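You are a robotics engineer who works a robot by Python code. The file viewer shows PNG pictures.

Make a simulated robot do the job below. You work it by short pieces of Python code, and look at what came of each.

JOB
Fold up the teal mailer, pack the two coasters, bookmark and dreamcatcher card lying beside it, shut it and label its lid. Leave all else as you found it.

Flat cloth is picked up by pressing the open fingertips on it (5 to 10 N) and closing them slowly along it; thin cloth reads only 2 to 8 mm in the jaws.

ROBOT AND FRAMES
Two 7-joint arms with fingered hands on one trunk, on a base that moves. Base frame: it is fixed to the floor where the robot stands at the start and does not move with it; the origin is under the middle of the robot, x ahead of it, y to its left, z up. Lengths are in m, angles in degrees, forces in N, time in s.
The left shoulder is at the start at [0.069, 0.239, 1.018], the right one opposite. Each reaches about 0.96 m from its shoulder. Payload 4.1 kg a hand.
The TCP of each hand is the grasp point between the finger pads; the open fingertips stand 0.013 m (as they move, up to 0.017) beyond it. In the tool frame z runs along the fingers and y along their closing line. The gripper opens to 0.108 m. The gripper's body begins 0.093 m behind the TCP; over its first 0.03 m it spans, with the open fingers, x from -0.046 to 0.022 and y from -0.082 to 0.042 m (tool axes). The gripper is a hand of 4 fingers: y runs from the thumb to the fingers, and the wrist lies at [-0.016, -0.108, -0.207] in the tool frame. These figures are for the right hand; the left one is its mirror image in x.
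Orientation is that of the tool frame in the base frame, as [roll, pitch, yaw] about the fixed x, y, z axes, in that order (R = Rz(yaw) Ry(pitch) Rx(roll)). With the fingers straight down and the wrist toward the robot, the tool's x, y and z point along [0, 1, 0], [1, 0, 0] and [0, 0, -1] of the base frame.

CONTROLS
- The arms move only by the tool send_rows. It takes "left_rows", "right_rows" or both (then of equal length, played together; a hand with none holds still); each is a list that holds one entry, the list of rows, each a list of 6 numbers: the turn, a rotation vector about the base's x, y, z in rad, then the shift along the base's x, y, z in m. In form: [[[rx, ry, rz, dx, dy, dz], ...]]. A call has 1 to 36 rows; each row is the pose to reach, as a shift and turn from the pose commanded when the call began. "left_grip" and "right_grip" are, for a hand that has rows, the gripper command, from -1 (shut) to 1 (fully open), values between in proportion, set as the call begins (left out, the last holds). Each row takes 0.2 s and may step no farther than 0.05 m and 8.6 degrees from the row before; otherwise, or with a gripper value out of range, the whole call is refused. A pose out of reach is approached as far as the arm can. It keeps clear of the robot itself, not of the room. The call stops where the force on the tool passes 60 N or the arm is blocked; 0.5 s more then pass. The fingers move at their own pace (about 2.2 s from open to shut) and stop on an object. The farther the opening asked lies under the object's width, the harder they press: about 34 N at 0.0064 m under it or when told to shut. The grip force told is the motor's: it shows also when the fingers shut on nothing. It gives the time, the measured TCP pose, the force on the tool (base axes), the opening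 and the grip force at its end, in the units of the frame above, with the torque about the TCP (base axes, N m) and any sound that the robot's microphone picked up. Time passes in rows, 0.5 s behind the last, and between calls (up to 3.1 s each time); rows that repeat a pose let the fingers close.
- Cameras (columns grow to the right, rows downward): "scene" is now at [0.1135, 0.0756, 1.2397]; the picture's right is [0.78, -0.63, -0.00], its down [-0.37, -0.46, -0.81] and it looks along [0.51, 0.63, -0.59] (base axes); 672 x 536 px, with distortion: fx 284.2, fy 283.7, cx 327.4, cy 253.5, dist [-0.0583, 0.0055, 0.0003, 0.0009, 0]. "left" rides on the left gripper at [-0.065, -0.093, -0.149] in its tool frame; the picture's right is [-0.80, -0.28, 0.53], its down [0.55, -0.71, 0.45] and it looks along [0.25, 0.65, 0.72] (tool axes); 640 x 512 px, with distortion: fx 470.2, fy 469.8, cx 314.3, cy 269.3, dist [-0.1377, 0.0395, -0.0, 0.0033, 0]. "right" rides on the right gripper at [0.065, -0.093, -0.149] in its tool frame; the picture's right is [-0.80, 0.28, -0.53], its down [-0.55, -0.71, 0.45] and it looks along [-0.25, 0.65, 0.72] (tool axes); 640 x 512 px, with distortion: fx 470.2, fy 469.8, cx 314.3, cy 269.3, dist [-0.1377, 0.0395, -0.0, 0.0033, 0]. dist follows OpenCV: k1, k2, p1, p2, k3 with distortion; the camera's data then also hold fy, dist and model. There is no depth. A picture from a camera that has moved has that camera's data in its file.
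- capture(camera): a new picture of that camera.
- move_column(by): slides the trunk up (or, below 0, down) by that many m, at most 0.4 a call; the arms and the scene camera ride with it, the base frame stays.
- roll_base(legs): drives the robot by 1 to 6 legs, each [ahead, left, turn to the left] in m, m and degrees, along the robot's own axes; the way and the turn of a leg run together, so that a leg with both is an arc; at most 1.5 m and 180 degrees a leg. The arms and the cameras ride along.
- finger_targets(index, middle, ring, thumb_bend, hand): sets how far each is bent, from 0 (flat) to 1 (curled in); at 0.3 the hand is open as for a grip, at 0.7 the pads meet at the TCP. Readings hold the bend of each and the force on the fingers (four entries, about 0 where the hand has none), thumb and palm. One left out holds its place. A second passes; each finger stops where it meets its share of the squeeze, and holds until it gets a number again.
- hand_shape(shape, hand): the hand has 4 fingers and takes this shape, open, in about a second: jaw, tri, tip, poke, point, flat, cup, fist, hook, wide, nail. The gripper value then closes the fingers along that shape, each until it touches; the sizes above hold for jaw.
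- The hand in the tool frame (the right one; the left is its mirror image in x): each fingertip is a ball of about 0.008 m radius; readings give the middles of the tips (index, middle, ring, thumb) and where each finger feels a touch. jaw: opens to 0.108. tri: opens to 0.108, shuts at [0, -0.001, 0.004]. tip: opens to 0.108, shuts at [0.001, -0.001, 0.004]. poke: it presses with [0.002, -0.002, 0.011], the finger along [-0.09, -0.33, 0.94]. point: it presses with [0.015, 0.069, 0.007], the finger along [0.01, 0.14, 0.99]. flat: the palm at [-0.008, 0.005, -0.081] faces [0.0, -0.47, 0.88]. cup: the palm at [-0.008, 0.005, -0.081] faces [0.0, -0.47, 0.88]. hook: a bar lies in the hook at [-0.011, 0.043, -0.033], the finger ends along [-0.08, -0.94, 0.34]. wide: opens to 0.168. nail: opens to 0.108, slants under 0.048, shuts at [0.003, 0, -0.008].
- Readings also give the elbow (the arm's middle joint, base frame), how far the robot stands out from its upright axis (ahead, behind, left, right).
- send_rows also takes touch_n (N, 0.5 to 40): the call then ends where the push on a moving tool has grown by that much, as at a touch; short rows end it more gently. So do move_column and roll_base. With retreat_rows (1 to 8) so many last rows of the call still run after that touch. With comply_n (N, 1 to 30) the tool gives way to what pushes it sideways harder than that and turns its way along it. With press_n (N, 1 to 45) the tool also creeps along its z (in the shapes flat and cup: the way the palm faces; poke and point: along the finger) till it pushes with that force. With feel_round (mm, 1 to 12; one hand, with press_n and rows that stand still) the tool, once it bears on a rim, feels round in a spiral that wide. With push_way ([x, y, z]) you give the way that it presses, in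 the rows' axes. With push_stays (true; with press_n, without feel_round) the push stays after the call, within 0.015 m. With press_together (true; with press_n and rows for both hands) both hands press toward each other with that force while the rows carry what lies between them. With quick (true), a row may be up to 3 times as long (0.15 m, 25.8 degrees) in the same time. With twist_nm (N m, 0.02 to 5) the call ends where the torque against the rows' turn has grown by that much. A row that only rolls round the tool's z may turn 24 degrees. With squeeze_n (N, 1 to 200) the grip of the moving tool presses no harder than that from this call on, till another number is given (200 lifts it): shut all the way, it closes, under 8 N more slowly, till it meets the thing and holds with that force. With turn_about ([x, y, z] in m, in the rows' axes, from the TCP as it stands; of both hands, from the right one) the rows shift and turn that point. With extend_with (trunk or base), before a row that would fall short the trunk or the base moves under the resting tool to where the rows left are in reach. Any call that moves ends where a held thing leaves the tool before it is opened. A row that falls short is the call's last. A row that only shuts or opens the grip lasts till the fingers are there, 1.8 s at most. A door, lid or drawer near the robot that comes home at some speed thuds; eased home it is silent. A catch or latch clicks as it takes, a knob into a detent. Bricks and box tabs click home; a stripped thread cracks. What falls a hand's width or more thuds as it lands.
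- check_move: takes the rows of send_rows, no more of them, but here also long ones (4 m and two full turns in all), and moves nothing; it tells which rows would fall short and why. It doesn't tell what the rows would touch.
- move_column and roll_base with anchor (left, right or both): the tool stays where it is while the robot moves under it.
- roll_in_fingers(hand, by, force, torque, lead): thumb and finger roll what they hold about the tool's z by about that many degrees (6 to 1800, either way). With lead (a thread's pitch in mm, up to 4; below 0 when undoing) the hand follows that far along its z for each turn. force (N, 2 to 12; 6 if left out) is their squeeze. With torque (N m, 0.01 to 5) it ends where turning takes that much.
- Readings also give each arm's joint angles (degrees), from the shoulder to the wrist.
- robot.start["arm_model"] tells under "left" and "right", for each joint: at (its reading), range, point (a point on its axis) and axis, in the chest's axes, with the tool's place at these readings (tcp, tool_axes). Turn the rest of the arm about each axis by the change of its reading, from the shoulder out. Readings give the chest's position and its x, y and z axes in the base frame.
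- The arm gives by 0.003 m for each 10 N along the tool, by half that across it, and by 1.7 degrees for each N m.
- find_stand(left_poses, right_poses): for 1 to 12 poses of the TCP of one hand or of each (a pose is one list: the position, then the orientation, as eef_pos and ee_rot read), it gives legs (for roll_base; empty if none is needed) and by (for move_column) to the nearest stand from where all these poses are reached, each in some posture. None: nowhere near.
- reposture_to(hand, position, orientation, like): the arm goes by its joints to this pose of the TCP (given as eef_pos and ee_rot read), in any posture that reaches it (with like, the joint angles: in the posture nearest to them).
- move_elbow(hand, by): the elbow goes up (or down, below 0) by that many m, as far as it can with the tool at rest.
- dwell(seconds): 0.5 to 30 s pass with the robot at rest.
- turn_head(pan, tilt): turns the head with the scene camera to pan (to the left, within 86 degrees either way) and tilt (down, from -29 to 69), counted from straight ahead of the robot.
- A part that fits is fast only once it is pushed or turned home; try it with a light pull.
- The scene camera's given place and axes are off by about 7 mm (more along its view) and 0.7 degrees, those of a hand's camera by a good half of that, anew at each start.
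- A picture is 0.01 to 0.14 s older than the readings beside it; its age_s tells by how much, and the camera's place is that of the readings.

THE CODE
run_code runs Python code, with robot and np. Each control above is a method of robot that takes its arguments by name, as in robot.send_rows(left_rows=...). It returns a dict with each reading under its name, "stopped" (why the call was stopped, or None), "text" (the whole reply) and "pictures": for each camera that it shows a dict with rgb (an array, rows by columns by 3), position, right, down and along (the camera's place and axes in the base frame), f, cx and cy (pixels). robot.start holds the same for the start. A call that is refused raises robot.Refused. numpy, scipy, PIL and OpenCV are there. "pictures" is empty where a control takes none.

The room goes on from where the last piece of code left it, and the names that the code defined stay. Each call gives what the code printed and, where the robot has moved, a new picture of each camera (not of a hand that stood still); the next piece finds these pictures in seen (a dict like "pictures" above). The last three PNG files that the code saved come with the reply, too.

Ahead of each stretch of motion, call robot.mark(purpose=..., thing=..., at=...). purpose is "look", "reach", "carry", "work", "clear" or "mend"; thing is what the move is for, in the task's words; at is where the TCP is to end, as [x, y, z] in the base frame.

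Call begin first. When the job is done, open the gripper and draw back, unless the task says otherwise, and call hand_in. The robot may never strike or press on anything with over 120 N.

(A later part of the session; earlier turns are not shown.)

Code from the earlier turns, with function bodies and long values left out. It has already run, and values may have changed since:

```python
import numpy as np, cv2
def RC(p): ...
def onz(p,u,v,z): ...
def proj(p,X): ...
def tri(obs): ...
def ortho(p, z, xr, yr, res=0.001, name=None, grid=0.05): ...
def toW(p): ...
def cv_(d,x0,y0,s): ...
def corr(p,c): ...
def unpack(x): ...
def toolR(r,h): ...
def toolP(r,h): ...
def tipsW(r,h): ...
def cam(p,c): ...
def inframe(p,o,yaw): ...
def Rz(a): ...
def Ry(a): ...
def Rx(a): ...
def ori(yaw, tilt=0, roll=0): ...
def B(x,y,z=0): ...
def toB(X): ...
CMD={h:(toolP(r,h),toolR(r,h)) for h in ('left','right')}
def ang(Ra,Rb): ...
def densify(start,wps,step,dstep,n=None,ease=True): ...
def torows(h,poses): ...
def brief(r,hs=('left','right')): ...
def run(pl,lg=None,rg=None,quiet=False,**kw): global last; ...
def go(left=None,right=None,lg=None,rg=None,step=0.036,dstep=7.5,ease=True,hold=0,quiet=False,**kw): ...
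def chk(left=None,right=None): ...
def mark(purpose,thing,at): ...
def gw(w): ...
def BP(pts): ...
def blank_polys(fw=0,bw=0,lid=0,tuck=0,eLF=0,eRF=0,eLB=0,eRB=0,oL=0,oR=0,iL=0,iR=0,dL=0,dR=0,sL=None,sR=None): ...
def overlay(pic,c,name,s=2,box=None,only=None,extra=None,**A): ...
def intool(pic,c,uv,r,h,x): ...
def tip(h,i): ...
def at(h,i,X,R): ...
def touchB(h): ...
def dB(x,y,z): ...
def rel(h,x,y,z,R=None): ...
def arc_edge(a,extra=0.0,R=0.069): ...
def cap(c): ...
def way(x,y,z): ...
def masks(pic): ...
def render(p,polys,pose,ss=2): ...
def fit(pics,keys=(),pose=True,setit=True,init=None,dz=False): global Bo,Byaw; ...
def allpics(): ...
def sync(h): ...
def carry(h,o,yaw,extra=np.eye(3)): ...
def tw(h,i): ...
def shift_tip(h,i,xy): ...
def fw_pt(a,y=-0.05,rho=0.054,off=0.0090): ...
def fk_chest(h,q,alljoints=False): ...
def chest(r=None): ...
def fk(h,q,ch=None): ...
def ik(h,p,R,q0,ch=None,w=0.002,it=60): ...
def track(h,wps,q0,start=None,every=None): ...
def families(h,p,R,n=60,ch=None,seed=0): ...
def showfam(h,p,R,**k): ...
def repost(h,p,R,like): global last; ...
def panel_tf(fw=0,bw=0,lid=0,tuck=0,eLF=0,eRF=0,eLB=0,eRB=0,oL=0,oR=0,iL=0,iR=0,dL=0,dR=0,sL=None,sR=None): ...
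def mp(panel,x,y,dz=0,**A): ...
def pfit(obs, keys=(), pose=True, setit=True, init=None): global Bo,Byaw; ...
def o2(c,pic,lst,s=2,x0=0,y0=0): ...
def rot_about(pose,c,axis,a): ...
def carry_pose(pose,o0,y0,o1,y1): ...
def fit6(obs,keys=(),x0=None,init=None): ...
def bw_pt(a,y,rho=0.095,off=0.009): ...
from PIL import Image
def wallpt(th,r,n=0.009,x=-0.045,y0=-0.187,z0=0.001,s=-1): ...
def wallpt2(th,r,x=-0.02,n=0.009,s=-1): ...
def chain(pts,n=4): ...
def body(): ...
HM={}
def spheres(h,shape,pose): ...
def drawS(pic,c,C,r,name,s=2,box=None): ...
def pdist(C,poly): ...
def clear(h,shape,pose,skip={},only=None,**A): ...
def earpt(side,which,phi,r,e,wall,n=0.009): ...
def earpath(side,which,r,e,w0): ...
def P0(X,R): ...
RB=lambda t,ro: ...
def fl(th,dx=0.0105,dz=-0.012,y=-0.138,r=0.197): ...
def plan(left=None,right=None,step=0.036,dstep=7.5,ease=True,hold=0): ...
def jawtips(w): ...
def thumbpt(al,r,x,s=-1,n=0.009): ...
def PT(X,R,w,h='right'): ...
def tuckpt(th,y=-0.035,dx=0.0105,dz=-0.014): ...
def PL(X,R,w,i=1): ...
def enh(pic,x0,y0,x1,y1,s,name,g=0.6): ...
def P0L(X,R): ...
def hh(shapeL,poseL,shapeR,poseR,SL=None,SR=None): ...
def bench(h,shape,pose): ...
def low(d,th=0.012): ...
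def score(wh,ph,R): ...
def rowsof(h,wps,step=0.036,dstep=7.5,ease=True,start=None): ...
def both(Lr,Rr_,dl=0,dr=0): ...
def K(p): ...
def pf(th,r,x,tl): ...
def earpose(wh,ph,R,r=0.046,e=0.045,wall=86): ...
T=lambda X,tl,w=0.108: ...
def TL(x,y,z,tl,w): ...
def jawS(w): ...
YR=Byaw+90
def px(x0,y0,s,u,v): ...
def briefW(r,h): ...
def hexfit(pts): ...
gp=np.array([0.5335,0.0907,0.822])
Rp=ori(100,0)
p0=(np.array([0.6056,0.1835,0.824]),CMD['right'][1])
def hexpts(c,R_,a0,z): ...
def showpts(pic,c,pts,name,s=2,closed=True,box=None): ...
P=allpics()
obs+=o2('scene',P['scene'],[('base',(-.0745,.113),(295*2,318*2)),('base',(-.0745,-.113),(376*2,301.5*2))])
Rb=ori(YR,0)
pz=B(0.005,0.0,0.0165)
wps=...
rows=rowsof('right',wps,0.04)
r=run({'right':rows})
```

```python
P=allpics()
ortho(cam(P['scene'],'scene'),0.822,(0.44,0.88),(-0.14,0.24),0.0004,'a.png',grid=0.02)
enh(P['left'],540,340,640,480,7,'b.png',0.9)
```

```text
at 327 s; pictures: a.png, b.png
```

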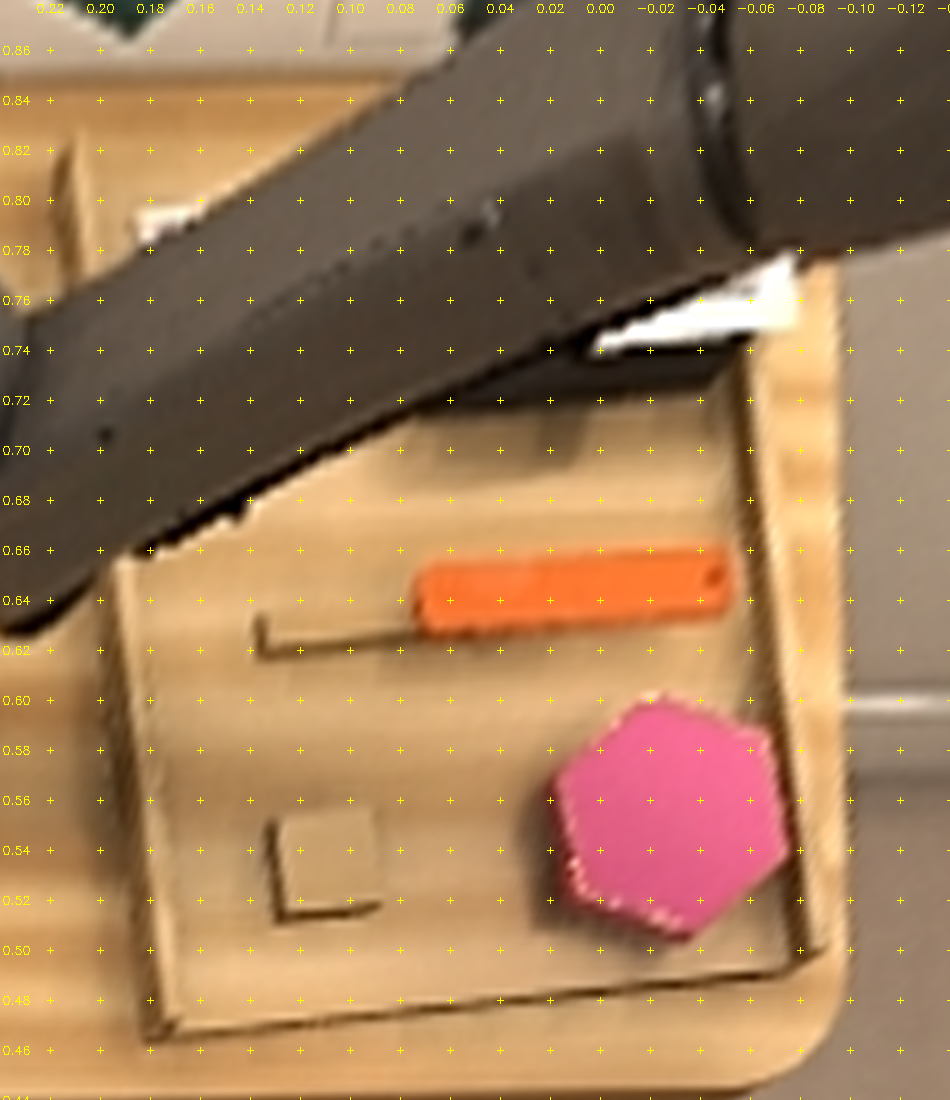

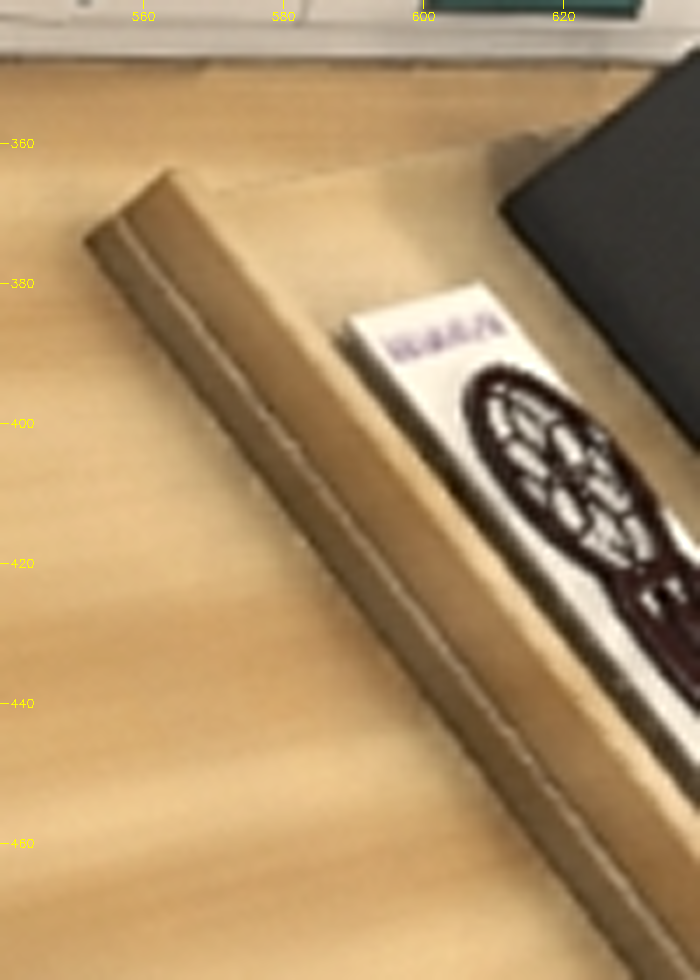

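```python
mark('clear','purple coaster',CMD['right'][0])
r=go(right=[rel('right',0,0,-0.0018)],quiet=True)
r=go(right=[CMD['right']],rg=gw(0.101),quiet=True); briefW(r,'right')
Rk=ori(40,0); ck=np.array([0.5525,-0.030,0.8235]); gk=ck+Rk[:,0]*0.005
wps=[rel('right',-0.002,0,0.07)+(0.035,),(B(-0.004,-0.06,0.11),ori(YR-4,0)),(np.array([0.54,0.08,0.905]),ori(58,0)),(gk+[0,0.004,0.045],Rk),(gk+[0,0,0.02],Rk,0.02)]
HM['j']=jawS(0.101); rows=rowsof('right',wps,0.042)
for i,a in enumerate(rows):
    d=low(clear('right','j',a),0.012)
    if d: print(i,toB(a[0]).round(3),d)
mark('reach','pink coaster',gk)
r=run({'right':rows},quiet=True); briefW(r,'right')
P=allpics()
showpts(P['right'],'right',[hexpts(ck,0.0503,10,0.823)],'right.png')
```

```text
t 329.4 stopped: None | heard None
right W [0.5301 0.4477 0.8165] F [-0.3  0.  -0.5] w 0.101 gf 0.1 ff [0.0, 0.0, 0.0, 0.0, 0.1, 0.0] err [-0.1  0.6  1.6] 0.4 q [74.8, 29.1, -124.2, 78.9, -9.9, 19.5, 70.0]
  tips [[0.509, 0.5025, 0.8118], [0.5257, 0.5071, 0.8129], [0.5455, 0.5111, 0.8156], [0.5503, 0.3927, 0.8136]]
  touch []
t 333.9 stopped: None | heard None
right W [ 0.5488 -0.0265  0.845 ] F [0.1 1.1 0.8] w 0.1016 gf 0.0 ff [0.0, 0.0, 0.0, 0.0, 0.1, 0.0] err [-0.5 -0.4  1.5] 0.4 q [45.5, 78.3, -100.2, 85.8, 8.4, 13.5, 63.1]
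  tips [[0.5885, 0.0173, 0.8407], [0.5995, 0.0048, 0.8414], [0.6107, -0.0095, 0.8443], [0.5093, -0.0698, 0.8423]]
  touch []
at 334 s; pictures: scene, right, right.png
```

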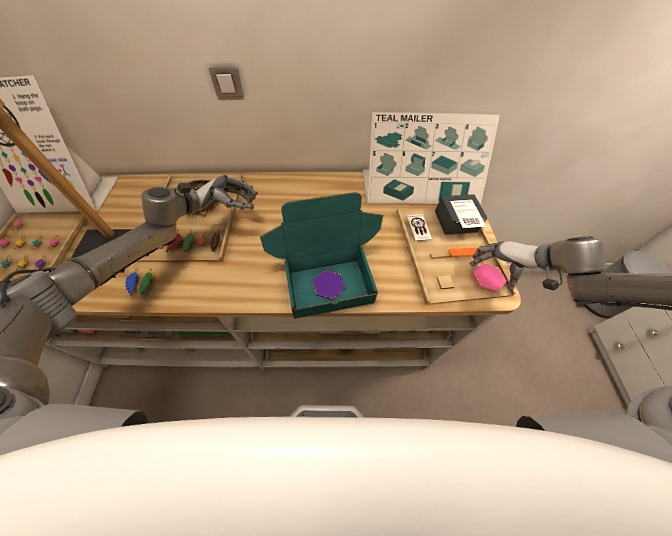

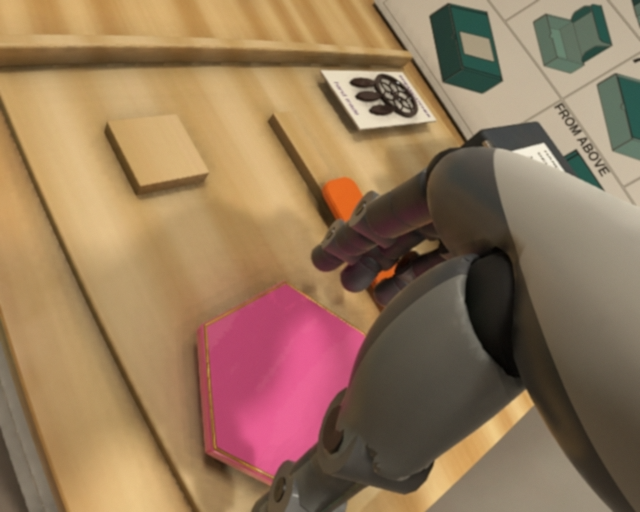

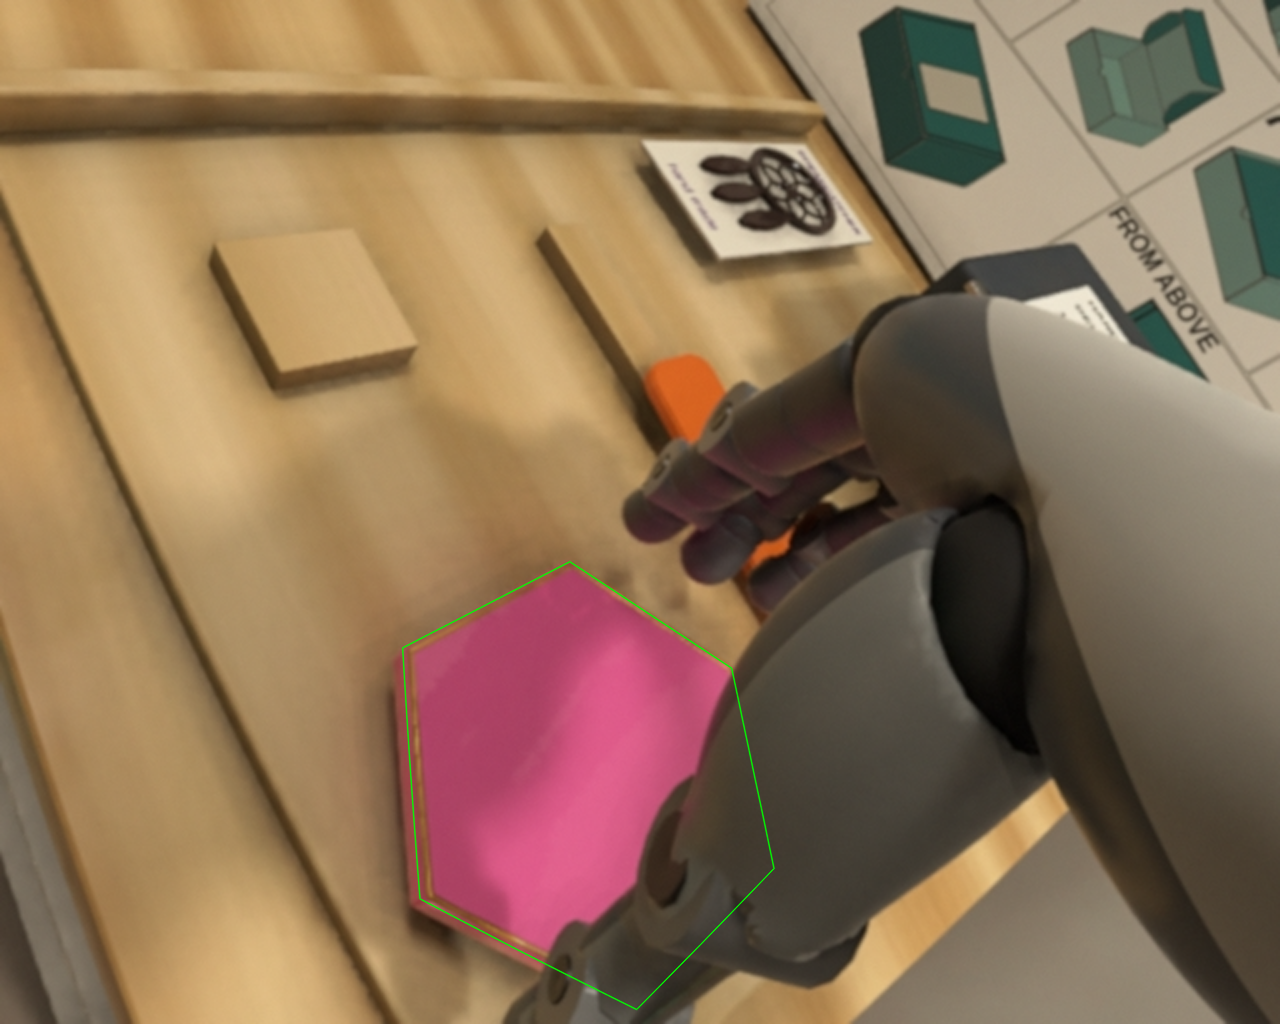

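```python
PK=P
r=go(right=[(gk+[0,0,-0.0012],Rk)],step=0.01,quiet=True); briefW(r,'right')
if max(r['right_finger forces'])<3:
    r=go(right=[CMD['right']],rg=gw(0.07),squeeze_n=12,hold=1,quiet=True); briefW(r,'right')
enh(PK['right'],250,50,460,240,6,'a.png',0.9)
enh(PK['scene'],395,185,505,275,10,'b.png',0.9)
```

```text
t 335.2 stopped: None | heard None
right W [ 0.5485 -0.0255  0.8245] F [0.9 0.1 0.5] w 0.1016 gf 0.0 ff [0.0, 0.1, 0.0, 0.0, 0.0, 0.0] err [-0.8  0.6  2.2] 0.5 q [42.9, 75.9, -98.3, 82.9, 9.3, 13.8, 61.3]
  tips [[0.5881, 0.0183, 0.8202], [0.5991, 0.0059, 0.8207], [0.6103, -0.0083, 0.8236], [0.5091, -0.0689, 0.8218]]
  touch []
t 336.7 stopped: None | heard None
right W [ 0.5485 -0.0254  0.8241] F [0.5 0.9 1. ] w 0.0834 gf 11.9 ff [6.5, 3.2, 1.3, 0.0, 11.0, 0.1] err [-0.8  0.7  1.8] 0.4 q [42.9, 75.8, -98.2, 82.9, 9.3, 13.8, 61.3]
  tips [[0.5806, 0.0113, 0.8199], [0.5928, -0.0016, 0.8196], [0.6038, -0.0151, 0.8234], [0.515, -0.0621, 0.8216]]
  touch [[0.5763, 0.0088, 0.821], [0.5879, -0.0048, 0.8201], [0.599, -0.0187, 0.8234], [0.5181, -0.0584, 0.8206]]
at 337 s; pictures: scene, right, a.png, b.png
```

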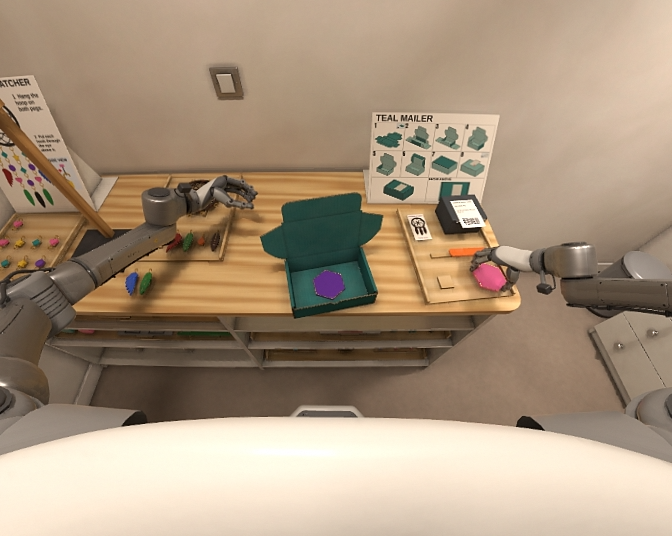

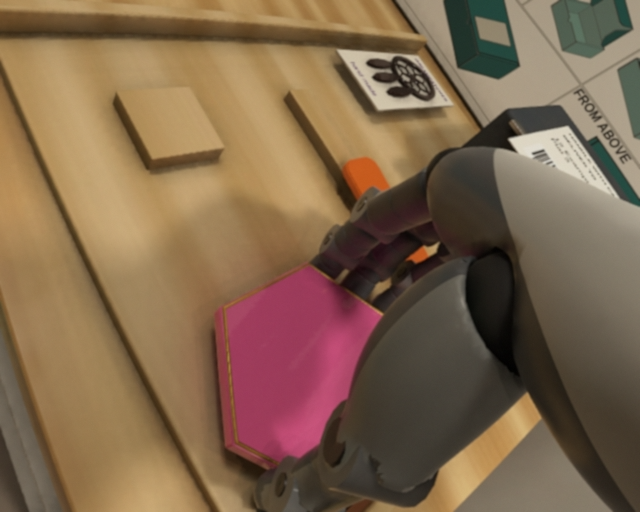

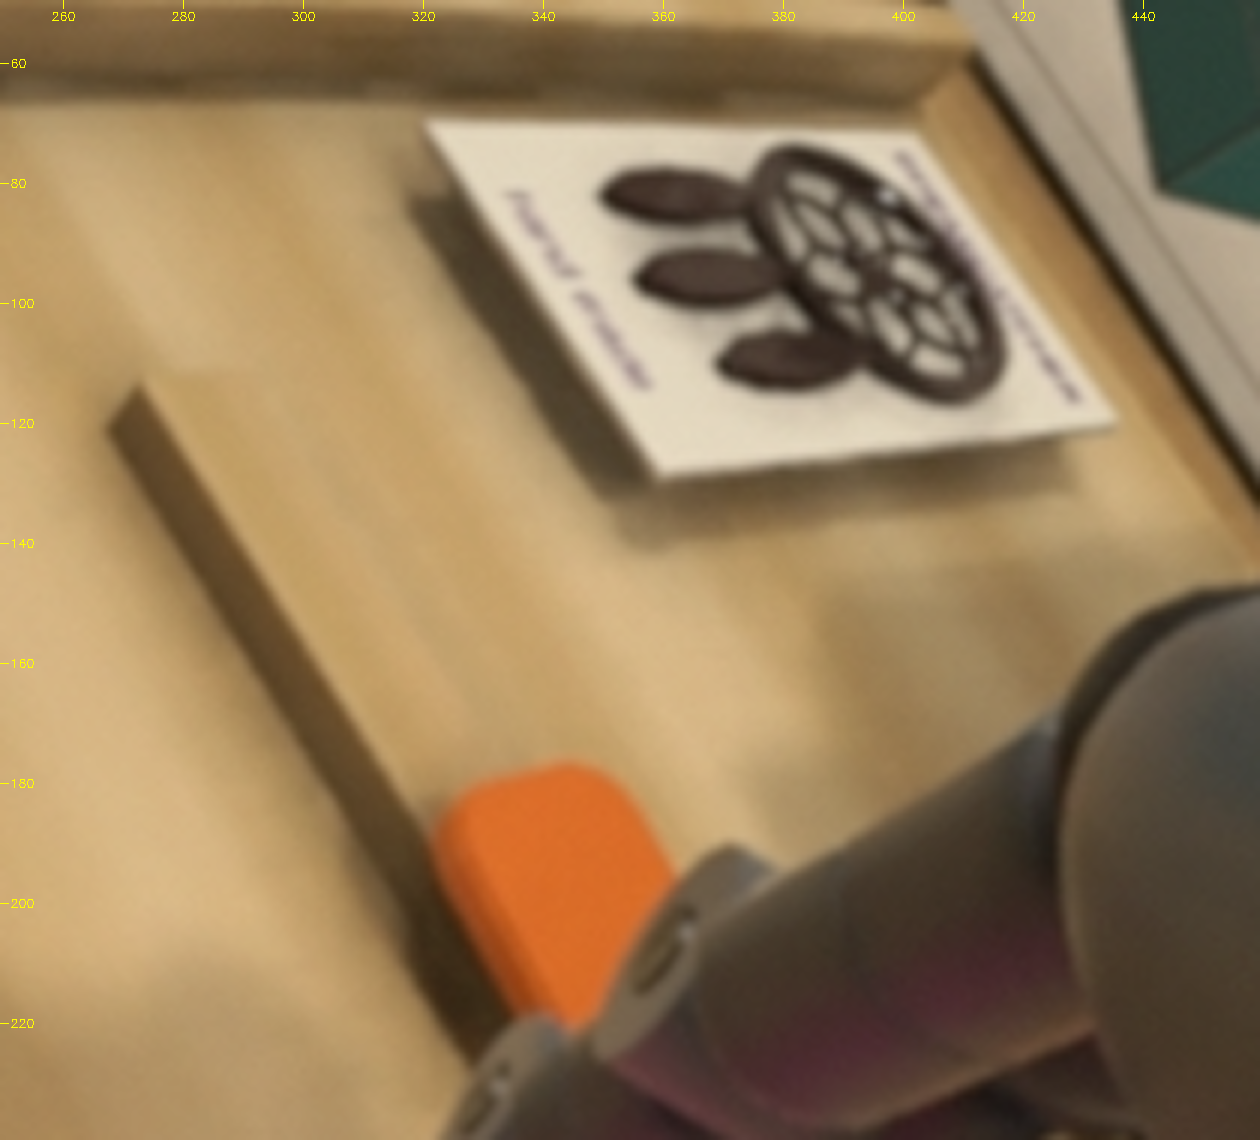

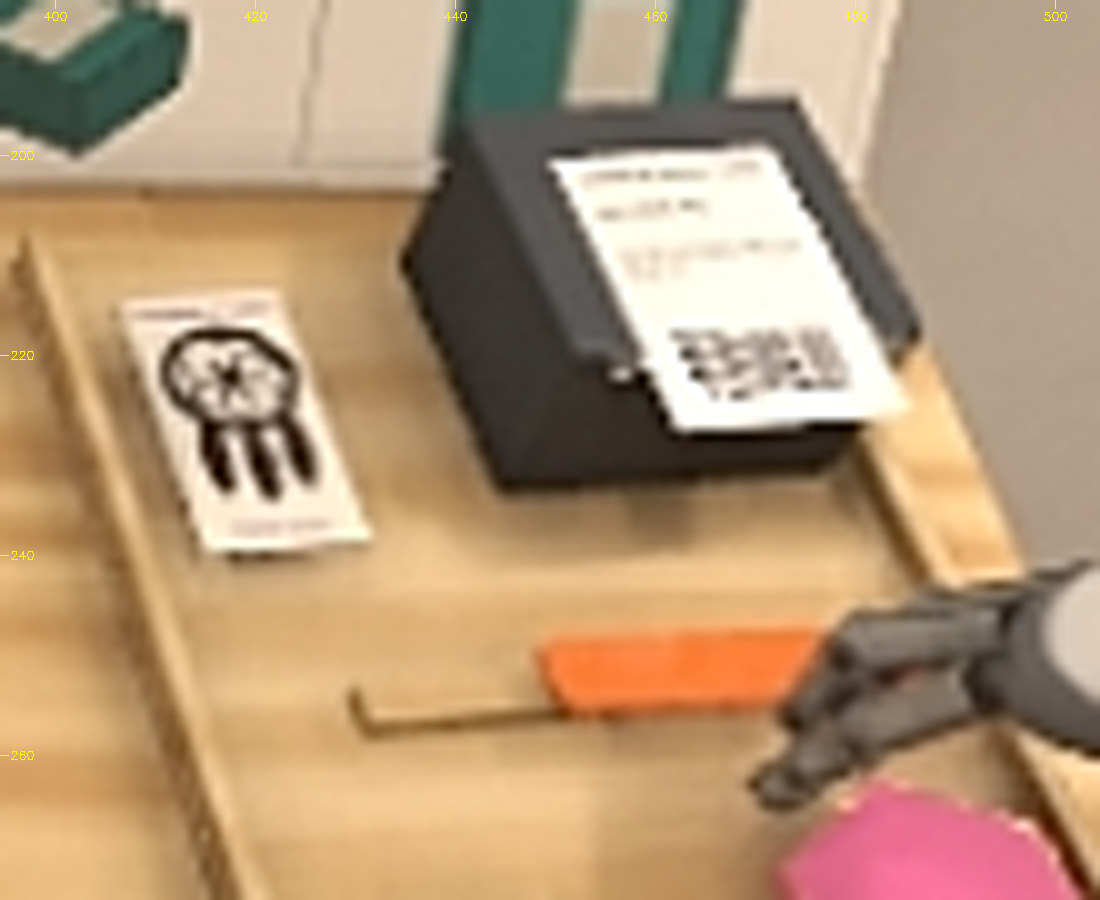

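```python
PK2=allpics()
cs=cam(PK['scene'],'scene');cr=cam(PK['right'],'right');cr2=cam(PK2['right'],'right');cl=cam(PK['left'],'left')
S_=lambda u,v:(cs,*px(395,185,10,u,v)); R1=lambda u,v:(cr,*px(250,50,6,u,v))
card=[tri([S_(203,553),R1(424,119)]),tri([S_(372,542),R1(660,478)]),tri([S_(279,290),R1(1118,424)]),tri([S_(118,299),R1(920,130)])]
for c in card: print('card',c)
print('card BL/BR w left cam',tri([(cl,*px(540,340,7,347,319)),R1(920,130)]),tri([(cl,*px(540,340,7,481,285)),R1(1118,424)]))
print('stick top FL',tri([S_(372,725),R1(140,383)]))
enh(PK2['right'],440,80,640,220,6,'a.png',0.8)
```

```text
card (array([0.6905, 0.1723, 0.8175]), array([0.0001, 0.0001]))
card (array([0.6967, 0.1155, 0.8164]), array([0.0001, 0.0001]))
card (array([0.8054, 0.1266, 0.8178]), array([0.0003, 0.0003]))
card (array([0.8004, 0.1833, 0.8185]), array([0.0004, 0.0004]))
card BL/BR w left cam (array([0.7974, 0.1819, 0.8189]), array([0.0013, 0.0013])) (array([0.8031, 0.1262, 0.8177]), array([0.0009, 0.0009]))
stick top FL (array([0.6256, 0.1295, 0.8148]), array([0.0001, 0.0001]))
at 337 s; pictures: a.png
```

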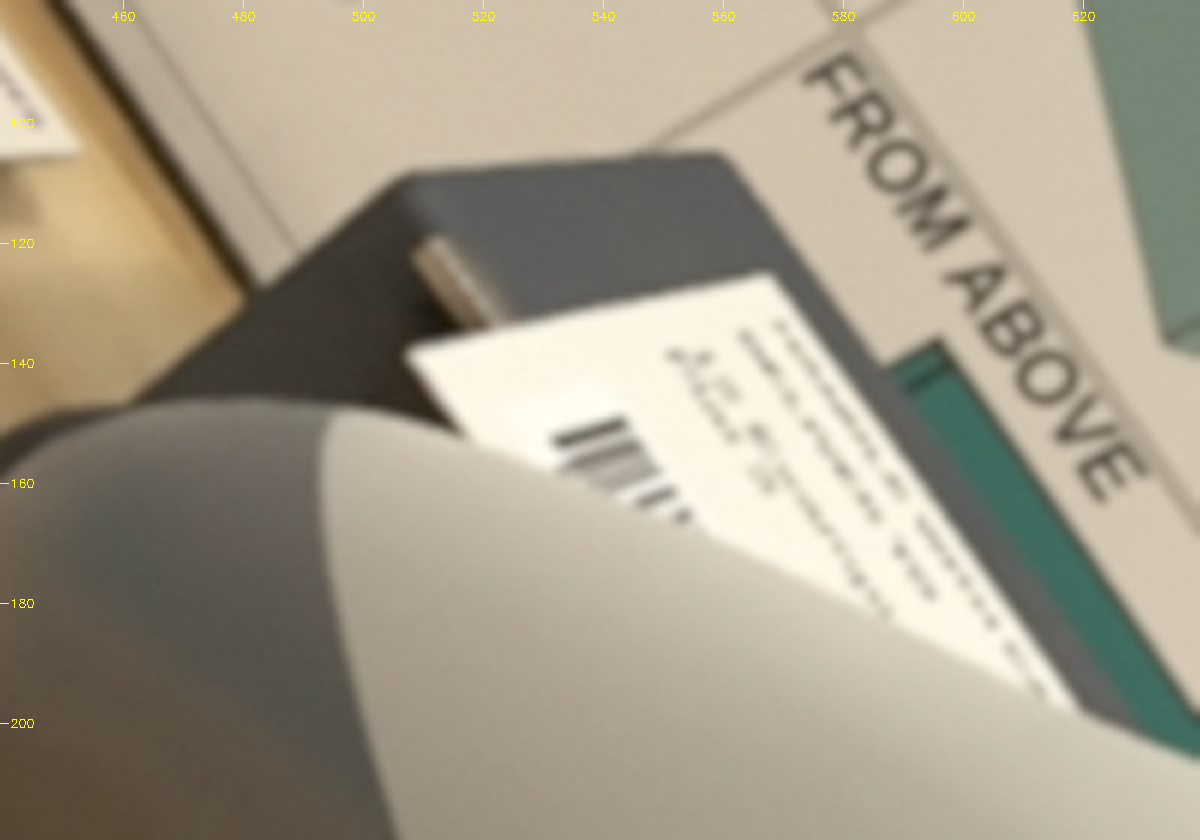

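```python
R2_=lambda u,v:(cr2,*px(440,80,6,u,v))
LAB={}
LAB['FL']=tri([S_(676,433),R2_(405,350)]); LAB['BL']=tri([S_(550,158),R2_(770,272)])
LAB['pFL']=tri([S_(578,353),R2_(410,176)]); LAB['pBL']=tri([S_(460,115),R2_(722,152)]); LAB['bar']=tri([S_(612,372),R2_(428,243)])
for k,v in LAB.items(): print(k,v)
zl=LAB['FL'][0][2]
print('label FR,BR',onz(cs,*px(395,185,10,908,412),zl).round(4),onz(cs,*px(395,185,10,772,146),LAB['BL'][0][2]).round(4))
print('printer FR,BR top',onz(cs,*px(395,185,10,922,335),LAB['pFL'][0][2]).round(4),onz(cs,*px(395,185,10,795,97),LAB['pFL'][0][2]).round(4))
print('bookmark left end',[onz(cr,*px(250,50,6,*p),0.820).round(4) for p in [(450,850),(530,1000),(610,775),(672,880),(500,780),(570,762)]])
pu_now=ortho(cam(PK2['scene'],'scene'),0.811,(0.42,0.65),(0.3,0.6),0.0004,'b.png',grid=0.02)
Rb=ori(YR,0); pz=B(0.003,0.0,0.0205)
wps=[(CMD['right'][0]+[0,0,0.035],Rk,0.022),(np.array([0.54,0.06,0.905]),ori(55,0)),(B(-0.002,-0.07,0.108),ori(YR-2,0)),(B(0.002,-0.002,0.085),Rb,0.03),(pz+[0,0,0.02],Rb,0.028),(pz+[0,0,0.003],Rb,0.009)]
mark('carry','pink coaster',pz)
r=go(right=wps,step=0.042); print(touchB('right'))
```

```text
FL (array([0.6911, 0.0411, 0.8812]), array([0.0012, 0.0012]))
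BL (array([0.8067, 0.0534, 0.8829]), array([0.0006, 0.0006]))
pFL (array([0.7229, 0.0642, 0.8807]), array([0.0005, 0.0005]))
pBL (array([0.8302, 0.0765, 0.8801]), array([0.0016, 0.0016]))
bar (array([0.7154, 0.0551, 0.8807]), array([0.0006, 0.0006]))
label FR,BR [ 0.6999 -0.034   0.8812] [ 0.8139 -0.0231  0.8829]
printer FR,BR top [ 0.7326 -0.0492  0.8807] [ 0.84   -0.0397  0.8807]
bookmark left end [array([0.6282, 0.0652, 0.82  ]), array([0.6283, 0.0476, 0.82  ]), array([0.656 , 0.0721, 0.82  ]), array([0.6566, 0.0586, 0.82  ]), array([0.6399, 0.0727, 0.82  ]), array([0.6512, 0.0742, 0.82  ])]
t 341.9 stopped: None
right B [ 0.0039 -0.      0.0244] F_B [ 0.1 -0.7 -0.1] w 0.0827 gf 11.7 ff [5.8, 3.3, 1.9, 0.0, 11.0, 0.0] err [0.9 0.2 0.9] 0.2
   tipsB [[-0.0049, 0.0483, 0.0202], [0.0143, 0.0492, 0.02], [0.0317, 0.0488, 0.0238], [0.0105, -0.0489, 0.0213]] q [75.7, 29.7, -124.3, 80.5, -10.5, 18.9, 71.1]
  * right_touch [[0.0086, 0.0438, 0.004], [-0.0105, 0.0431, 0.0042], [-0.0274, 0.0432, 0.0003], [-0.0059, -0.0429, 0.0029]]
  * right joints allow a turn about the tool's z of [190.0, -280.0]
  * stops so far 2, the hardest at 64 N
[[-0.0047, 0.0438, 0.0204], [0.0144, 0.0431, 0.0202], [0.0313, 0.0431, 0.024], [0.0097, -0.0429, 0.0215]]
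at 342 s; pictures: scene, right, b.png
```

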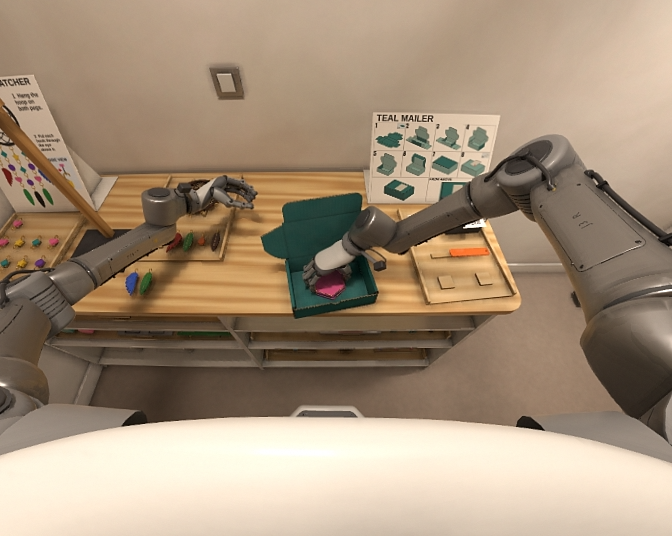

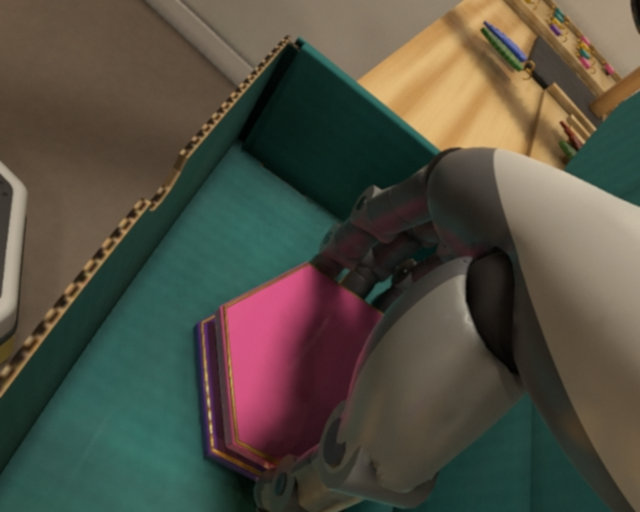

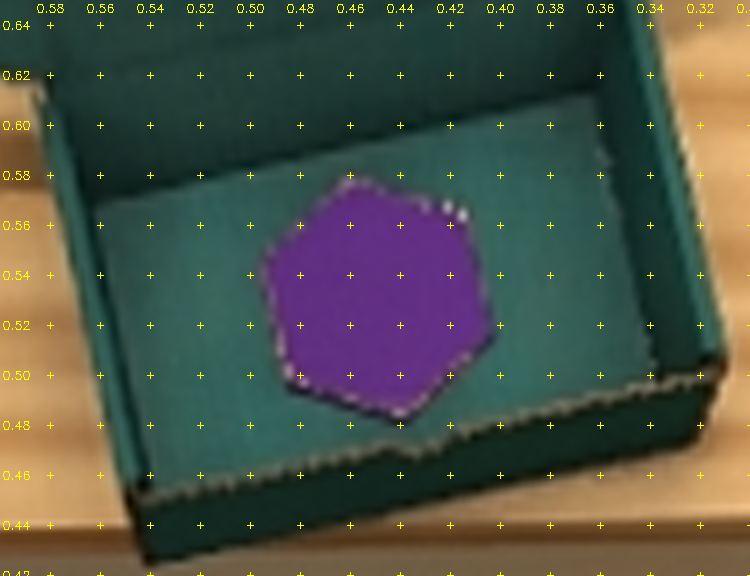

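```python
r=go(right=[rel('right',0,0,-0.006)],step=0.003,touch_n=2.5,quiet=True); print(r['stopped'],toB(toolP(r,'right')))
mark('clear','pink coaster',CMD['right'][0])
r=go(right=[CMD['right']],rg=gw(0.1),quiet=True); briefW(r,'right')
def boxd(C,c,yaw,half):
    q=np.abs((C-np.asarray(c))@Rz(yaw))-np.asarray(half); return np.linalg.norm(np.maximum(q,0),axis=1)+np.minimum(q.max(1),0)
OBS={'label':((0.753,0.009,0.882),5.8,(0.058,0.038,0.0006)),'printer':((0.7815,0.013,0.844),5.8,(0.055,0.058,0.037)),'floor':((0.66,0.06,0.80),5.8,(0.185,0.135,0.008)),
 'bm':((0.6458,0.010,0.817),3.7,(0.0142,0.0625,0.002)),'riserP':((0.556,-0.012,0.8115),5.8,(0.021,0.021,0.0035)),'stick':((0.642,0.068,0.8115),5.8,(0.01,0.063,0.0035)),
 'card':((0.748,0.1494,0.8165),5.8,(0.055,0.0285,0.001)),'rimL':((0.648,0.185,0.811),6,(0.18,0.005,0.011)),'rimR':((0.675,-0.069,0.811),6,(0.18,0.005,0.011)),'sheet':((0.90,0.1,0.95),0,(0.035,0.21,0.15))}
def oclear(h,shape,pose,th=0.012,skip=()):
    C,r_=spheres(h,shape,pose); out={}
    for k,(c,yw,hf) in OBS.items():
        if k in skip: continue
        d=boxd(C,c,yw,hf)-r_
        if d.min()<th: out[k]=(round(float(d.min()),4),int(d.argmin()))
    return out
def jawtips(w):
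    u=w/0.108; yf=0.0075+w/2; zz=0.004
    return np.array([[0.009,yf,zz],[-0.01,yf,zz],[-0.028,yf,zz-0.004],[0.001-0.008*u,-0.008-0.052*u,0.0015+0.002*np.sin(np.pi*min(1,u+0.15))]])
cb=np.array([0.6458,0.012,0]); hb=3.7; eb=Rz(hb)[:,0]
def FT(dx,z,tl,w):
    R=ori(hb,tl); t=jawtips(w)[1]*[0,1,1]; return (cb+eb*dx+[0,0,z]-R@t,R)
for w in (0.075,):
    HM['j']=jawS(w)
    for dx,z,tl in [(0.0,0.875,12),(0.015,0.85,12),(0.025,0.836,9),(0.027,0.826,5),(0.027,0.8185,1.5)]:
        ps=FT(dx,z,tl,w); print(w,dx,z,tl,ps[0].round(4),oclear('right','j',ps))
```

```text
None [0.0033 0.0011 0.0173]
t 344.2 stopped: None | heard None
right W [0.5283 0.4477 0.8176] F [-0.3  0.5 -0.2] w 0.101 gf 0.0 ff [0.0, 0.0, 0.1, 0.1, 0.0, 0.0] err [ 0.1  1.  -0.1] 0.3 q [75.1, 29.3, -124.2, 79.7, -10.5, 19.0, 70.7]
  tips [[0.507, 0.5017, 0.8141], [0.5245, 0.5063, 0.814], [0.5427, 0.5104, 0.8172], [0.548, 0.3931, 0.8151]]
  touch []
0.075 0.0 0.875 12 [0.601  0.0091 0.8696] {}
0.075 0.015 0.85 12 [0.616  0.0101 0.8446] {'riserP': (0.01, 36)}
0.075 0.025 0.836 9 [0.6258 0.0107 0.8329] {'label': (0.0043, 7), 'floor': (0.0076, 36), 'riserP': (0.0033, 36)}
0.075 0.027 0.826 5 [0.6277 0.0108 0.8261] {'label': (0.0016, 31), 'floor': (0.0038, 36), 'bm': (0.0067, 0), 'riserP': (0.002, 36), 'stick': (0.0108, 12)}
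0.075 0.027 0.8185 1.5 [0.6277 0.0108 0.8213] {'label': (0.0038, 31), 'floor': (0.0017, 36), 'bm': (0.0049, 0), 'riserP': (0.0009, 36), 'stick': (0.0077, 12)}
at 344 s; pictures: scene, right
```

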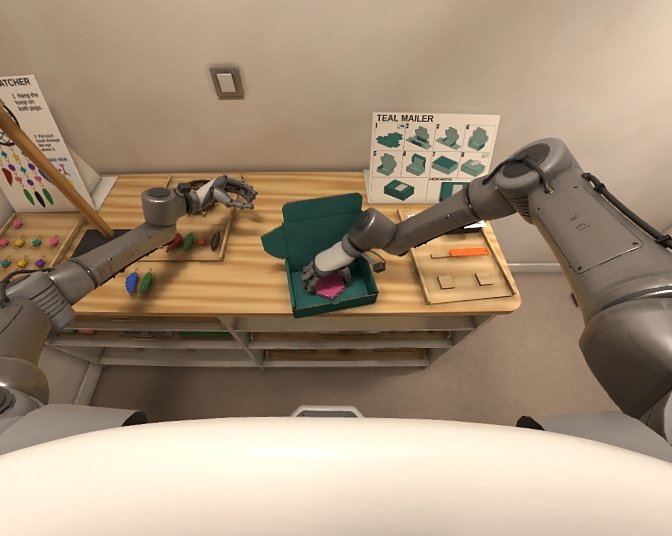

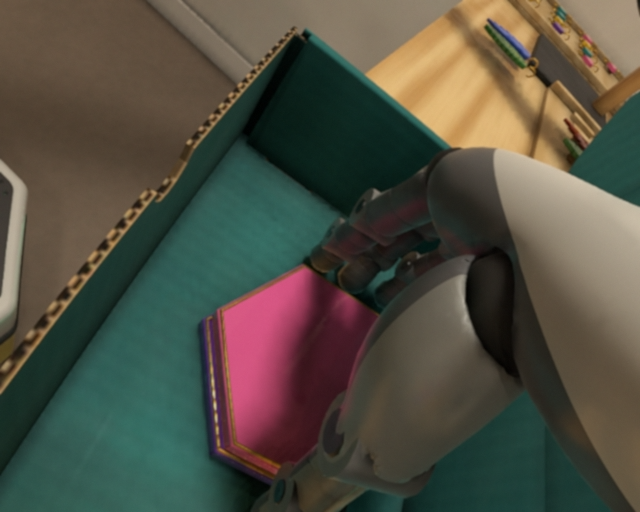

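```python
P=allpics()
ortho(cam(P['scene'],'scene'),0.815,(0.46,0.74),(-0.12,0.2),0.0004,'a.png',grid=0.02)
hv=FT(0.004,0.868,12,0.075)
wps=[rel('right',-0.002,0,0.07)+(0.035,),(B(-0.01,-0.06,0.11),ori(YR-8,0)),(np.array([0.55,0.16,0.91]),ori(45,5)),(hv[0]+[-0.015,0.02,0.022],ori(hb+6,11)),hv+(0.02,)]
rows=rowsof('right',wps,0.042)
for i,a in enumerate(rows):
    HM['j']=jawS(max(0.075,0.1-0.01*i)); d=low(clear('right','j',a),0.012); d.update(oclear('right','j',a,0.02))
    if d: print(i,a[0].round(3),d)
mark('reach','bookmark',FT(0.027,0.8185,1.5,0.075)[0])
r=run({'right':rows[:2]},quiet=True) if False else None
r=run({'right':rows},quiet=True); briefW(r,'right')
P=allpics()
def rect(c,yw,hf): return np.array([np.asarray(c)+Rz(yw)@np.array([sx*hf[0],sy*hf[1],hf[2]]) for sx,sy in ((1,1),(1,-1),(-1,-1),(-1,1))])
showpts(P['right'],'right',[rect(*OBS[k]) for k in ('label','bm','stick','riserP','card','printer')],'right.png')
```

```text
t 349.0 stopped: None | heard None
right W [0.6061 0.0108 0.8633] F [ 0.3  0.3 -0.5] w 0.1003 gf 0.0 ff [0.1, 0.0, 0.1, 0.0, 0.1, 0.0] err [1.  1.4 0.7] 0.5 q [23.1, 71.4, -66.7, 93.8, -13.1, -21.7, 97.8]
  tips [[0.6619, 0.024, 0.8708], [0.6641, 0.0057, 0.8717], [0.6647, -0.013, 0.8748], [0.5518, -0.0008, 0.8482]]
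  touch []
at 349 s; pictures: scene, right, a.png, right.png
```

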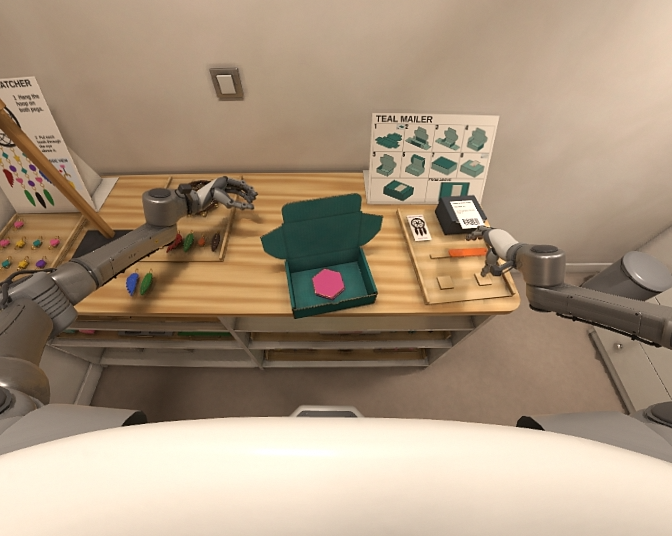

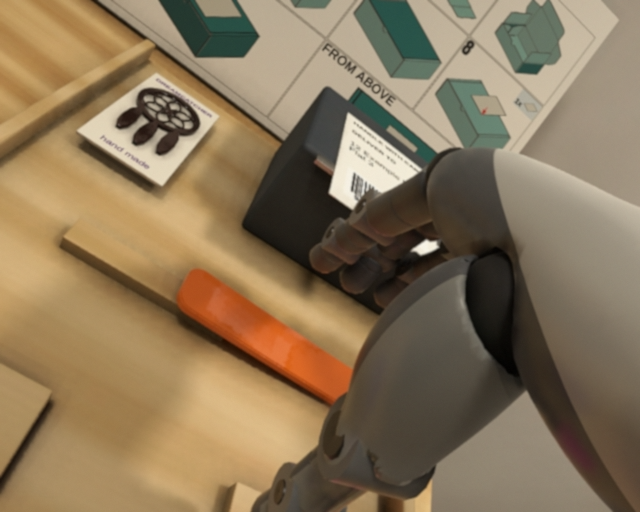

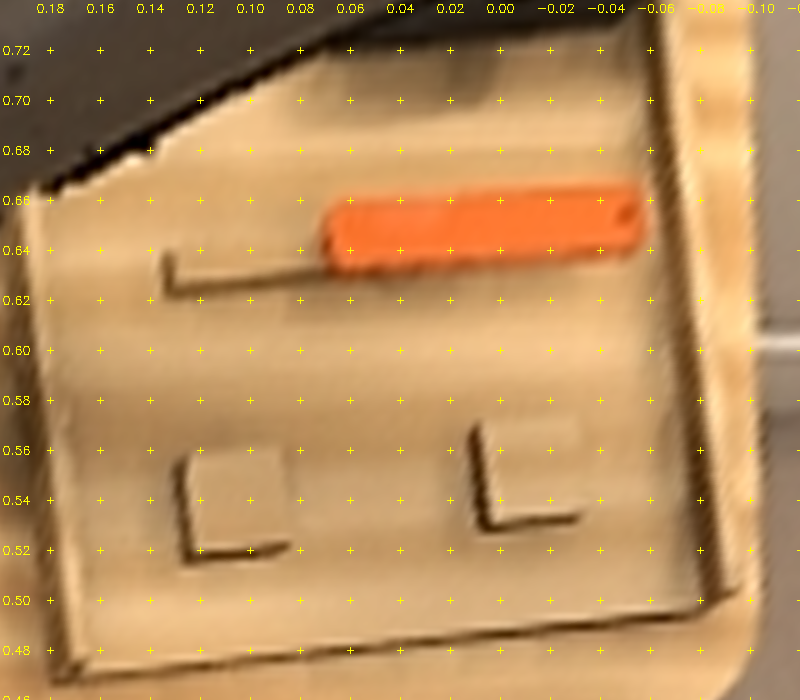

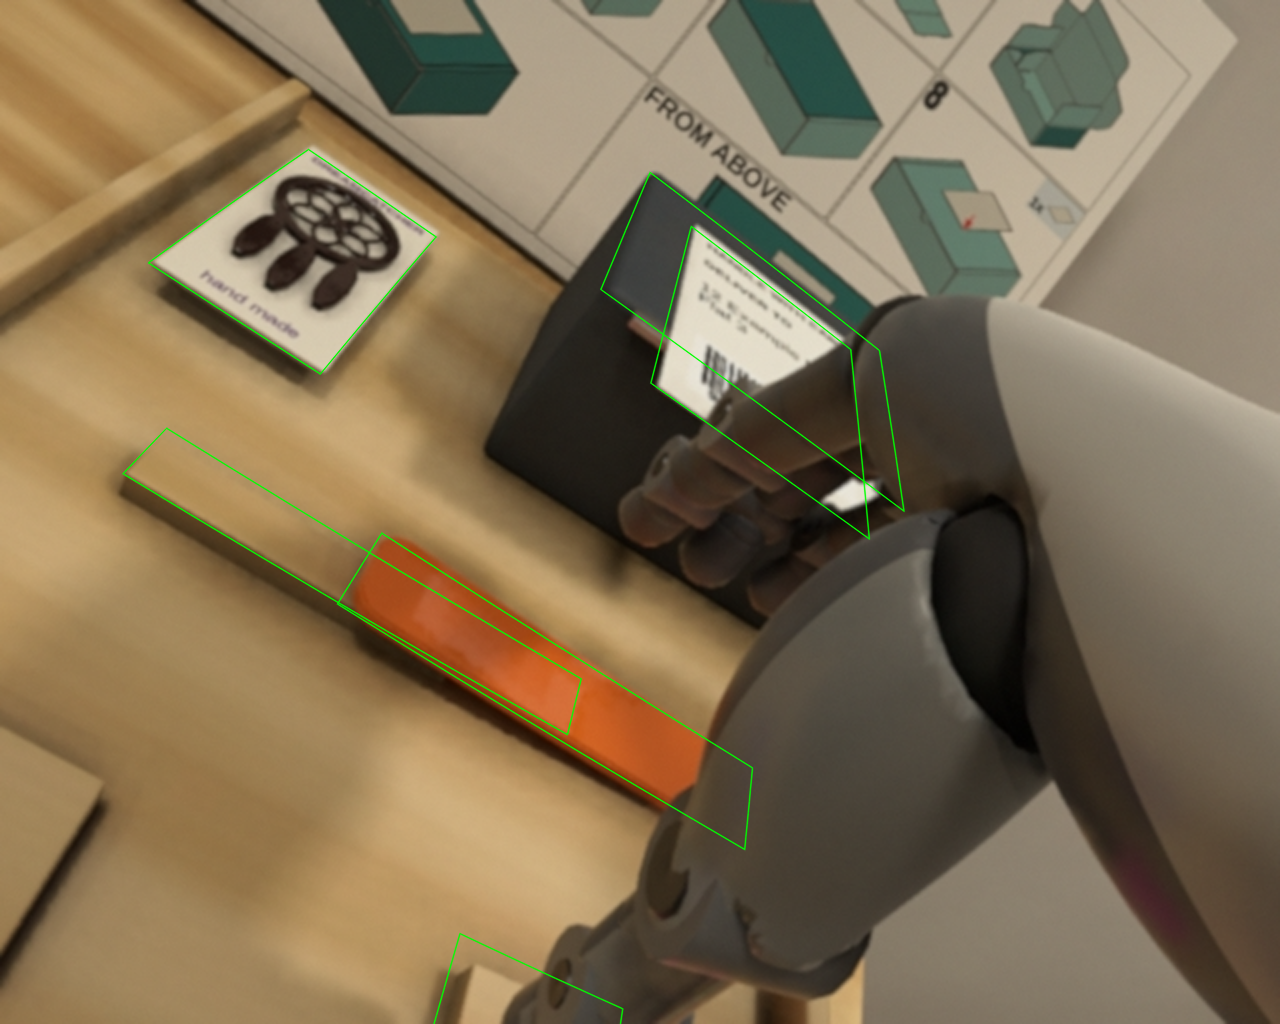

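```python
OBS['riserP']=((0.551,-0.012,0.8115),5.8,(0.0205,0.0205,0.0035)); OBS['stick']=((0.6435,0.052,0.8115),5.8,(0.01,0.079,0.0035)); OBS['label']=((0.7538,0.008,0.882),5.8,(0.058,0.038,0.0006))
cb=np.array([0.646,0.0115,0]); HM['j']=jawS(0.07)
wps=[FT(0.014,0.85,12,0.07),FT(0.022,0.836,10,0.07)+(0.012,),FT(0.026,0.827,7,0.07)+(0.008,),FT(0.0268,0.8192,2,0.07)+(0.005,)]
for a in rowsof('right',wps,0.015): print(a[0].round(4),oclear('right','j',a,0.008))
```

```text
[0.6094 0.0094 0.8568] {}
[0.617  0.0096 0.8461] {}
[0.6231 0.01   0.8365] {}
[0.6277 0.0103 0.829 ] {'label': (0.0043, 7), 'floor': (0.0042, 36)}
[0.6299 0.0105 0.8237] {'label': (0.0021, 31), 'floor': (0.0016, 36), 'bm': (0.0054, 0)}
[0.6302 0.0105 0.8217] {'label': (0.0032, 31), 'floor': (0.0016, 36), 'bm': (0.0049, 12), 'stick': (0.0074, 12)}
at 349 s; pictures: none, as the robot has not moved
```

```python
r=go(right=wps,rg=gw(0.07),step=0.011,quiet=True); briefW(r,'right')
P=allpics()
showpts(P['right'],'right',[rect(*OBS[k]) for k in ('label','bm','stick','printer')],'right.png')
```

```text
t 350.8 stopped: None | heard None
right W [0.6303 0.0128 0.823 ] F [ 0.1 -0.1  0.8] w 0.0702 gf 0.0 ff [0.0, 0.0, 0.0, 0.1, 0.3, 0.0] err [0.  2.3 1.3] 0.4 q [39.2, 67.6, -85.7, 86.2, 6.7, -19.9, 89.6]
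  tips [[0.6722, 0.0242, 0.8204], [0.6744, 0.0058, 0.8205], [0.6754, -0.0119, 0.8248], [0.5883, 0.0058, 0.8178]]
  touch []
at 351 s; pictures: scene, right, right.png
```

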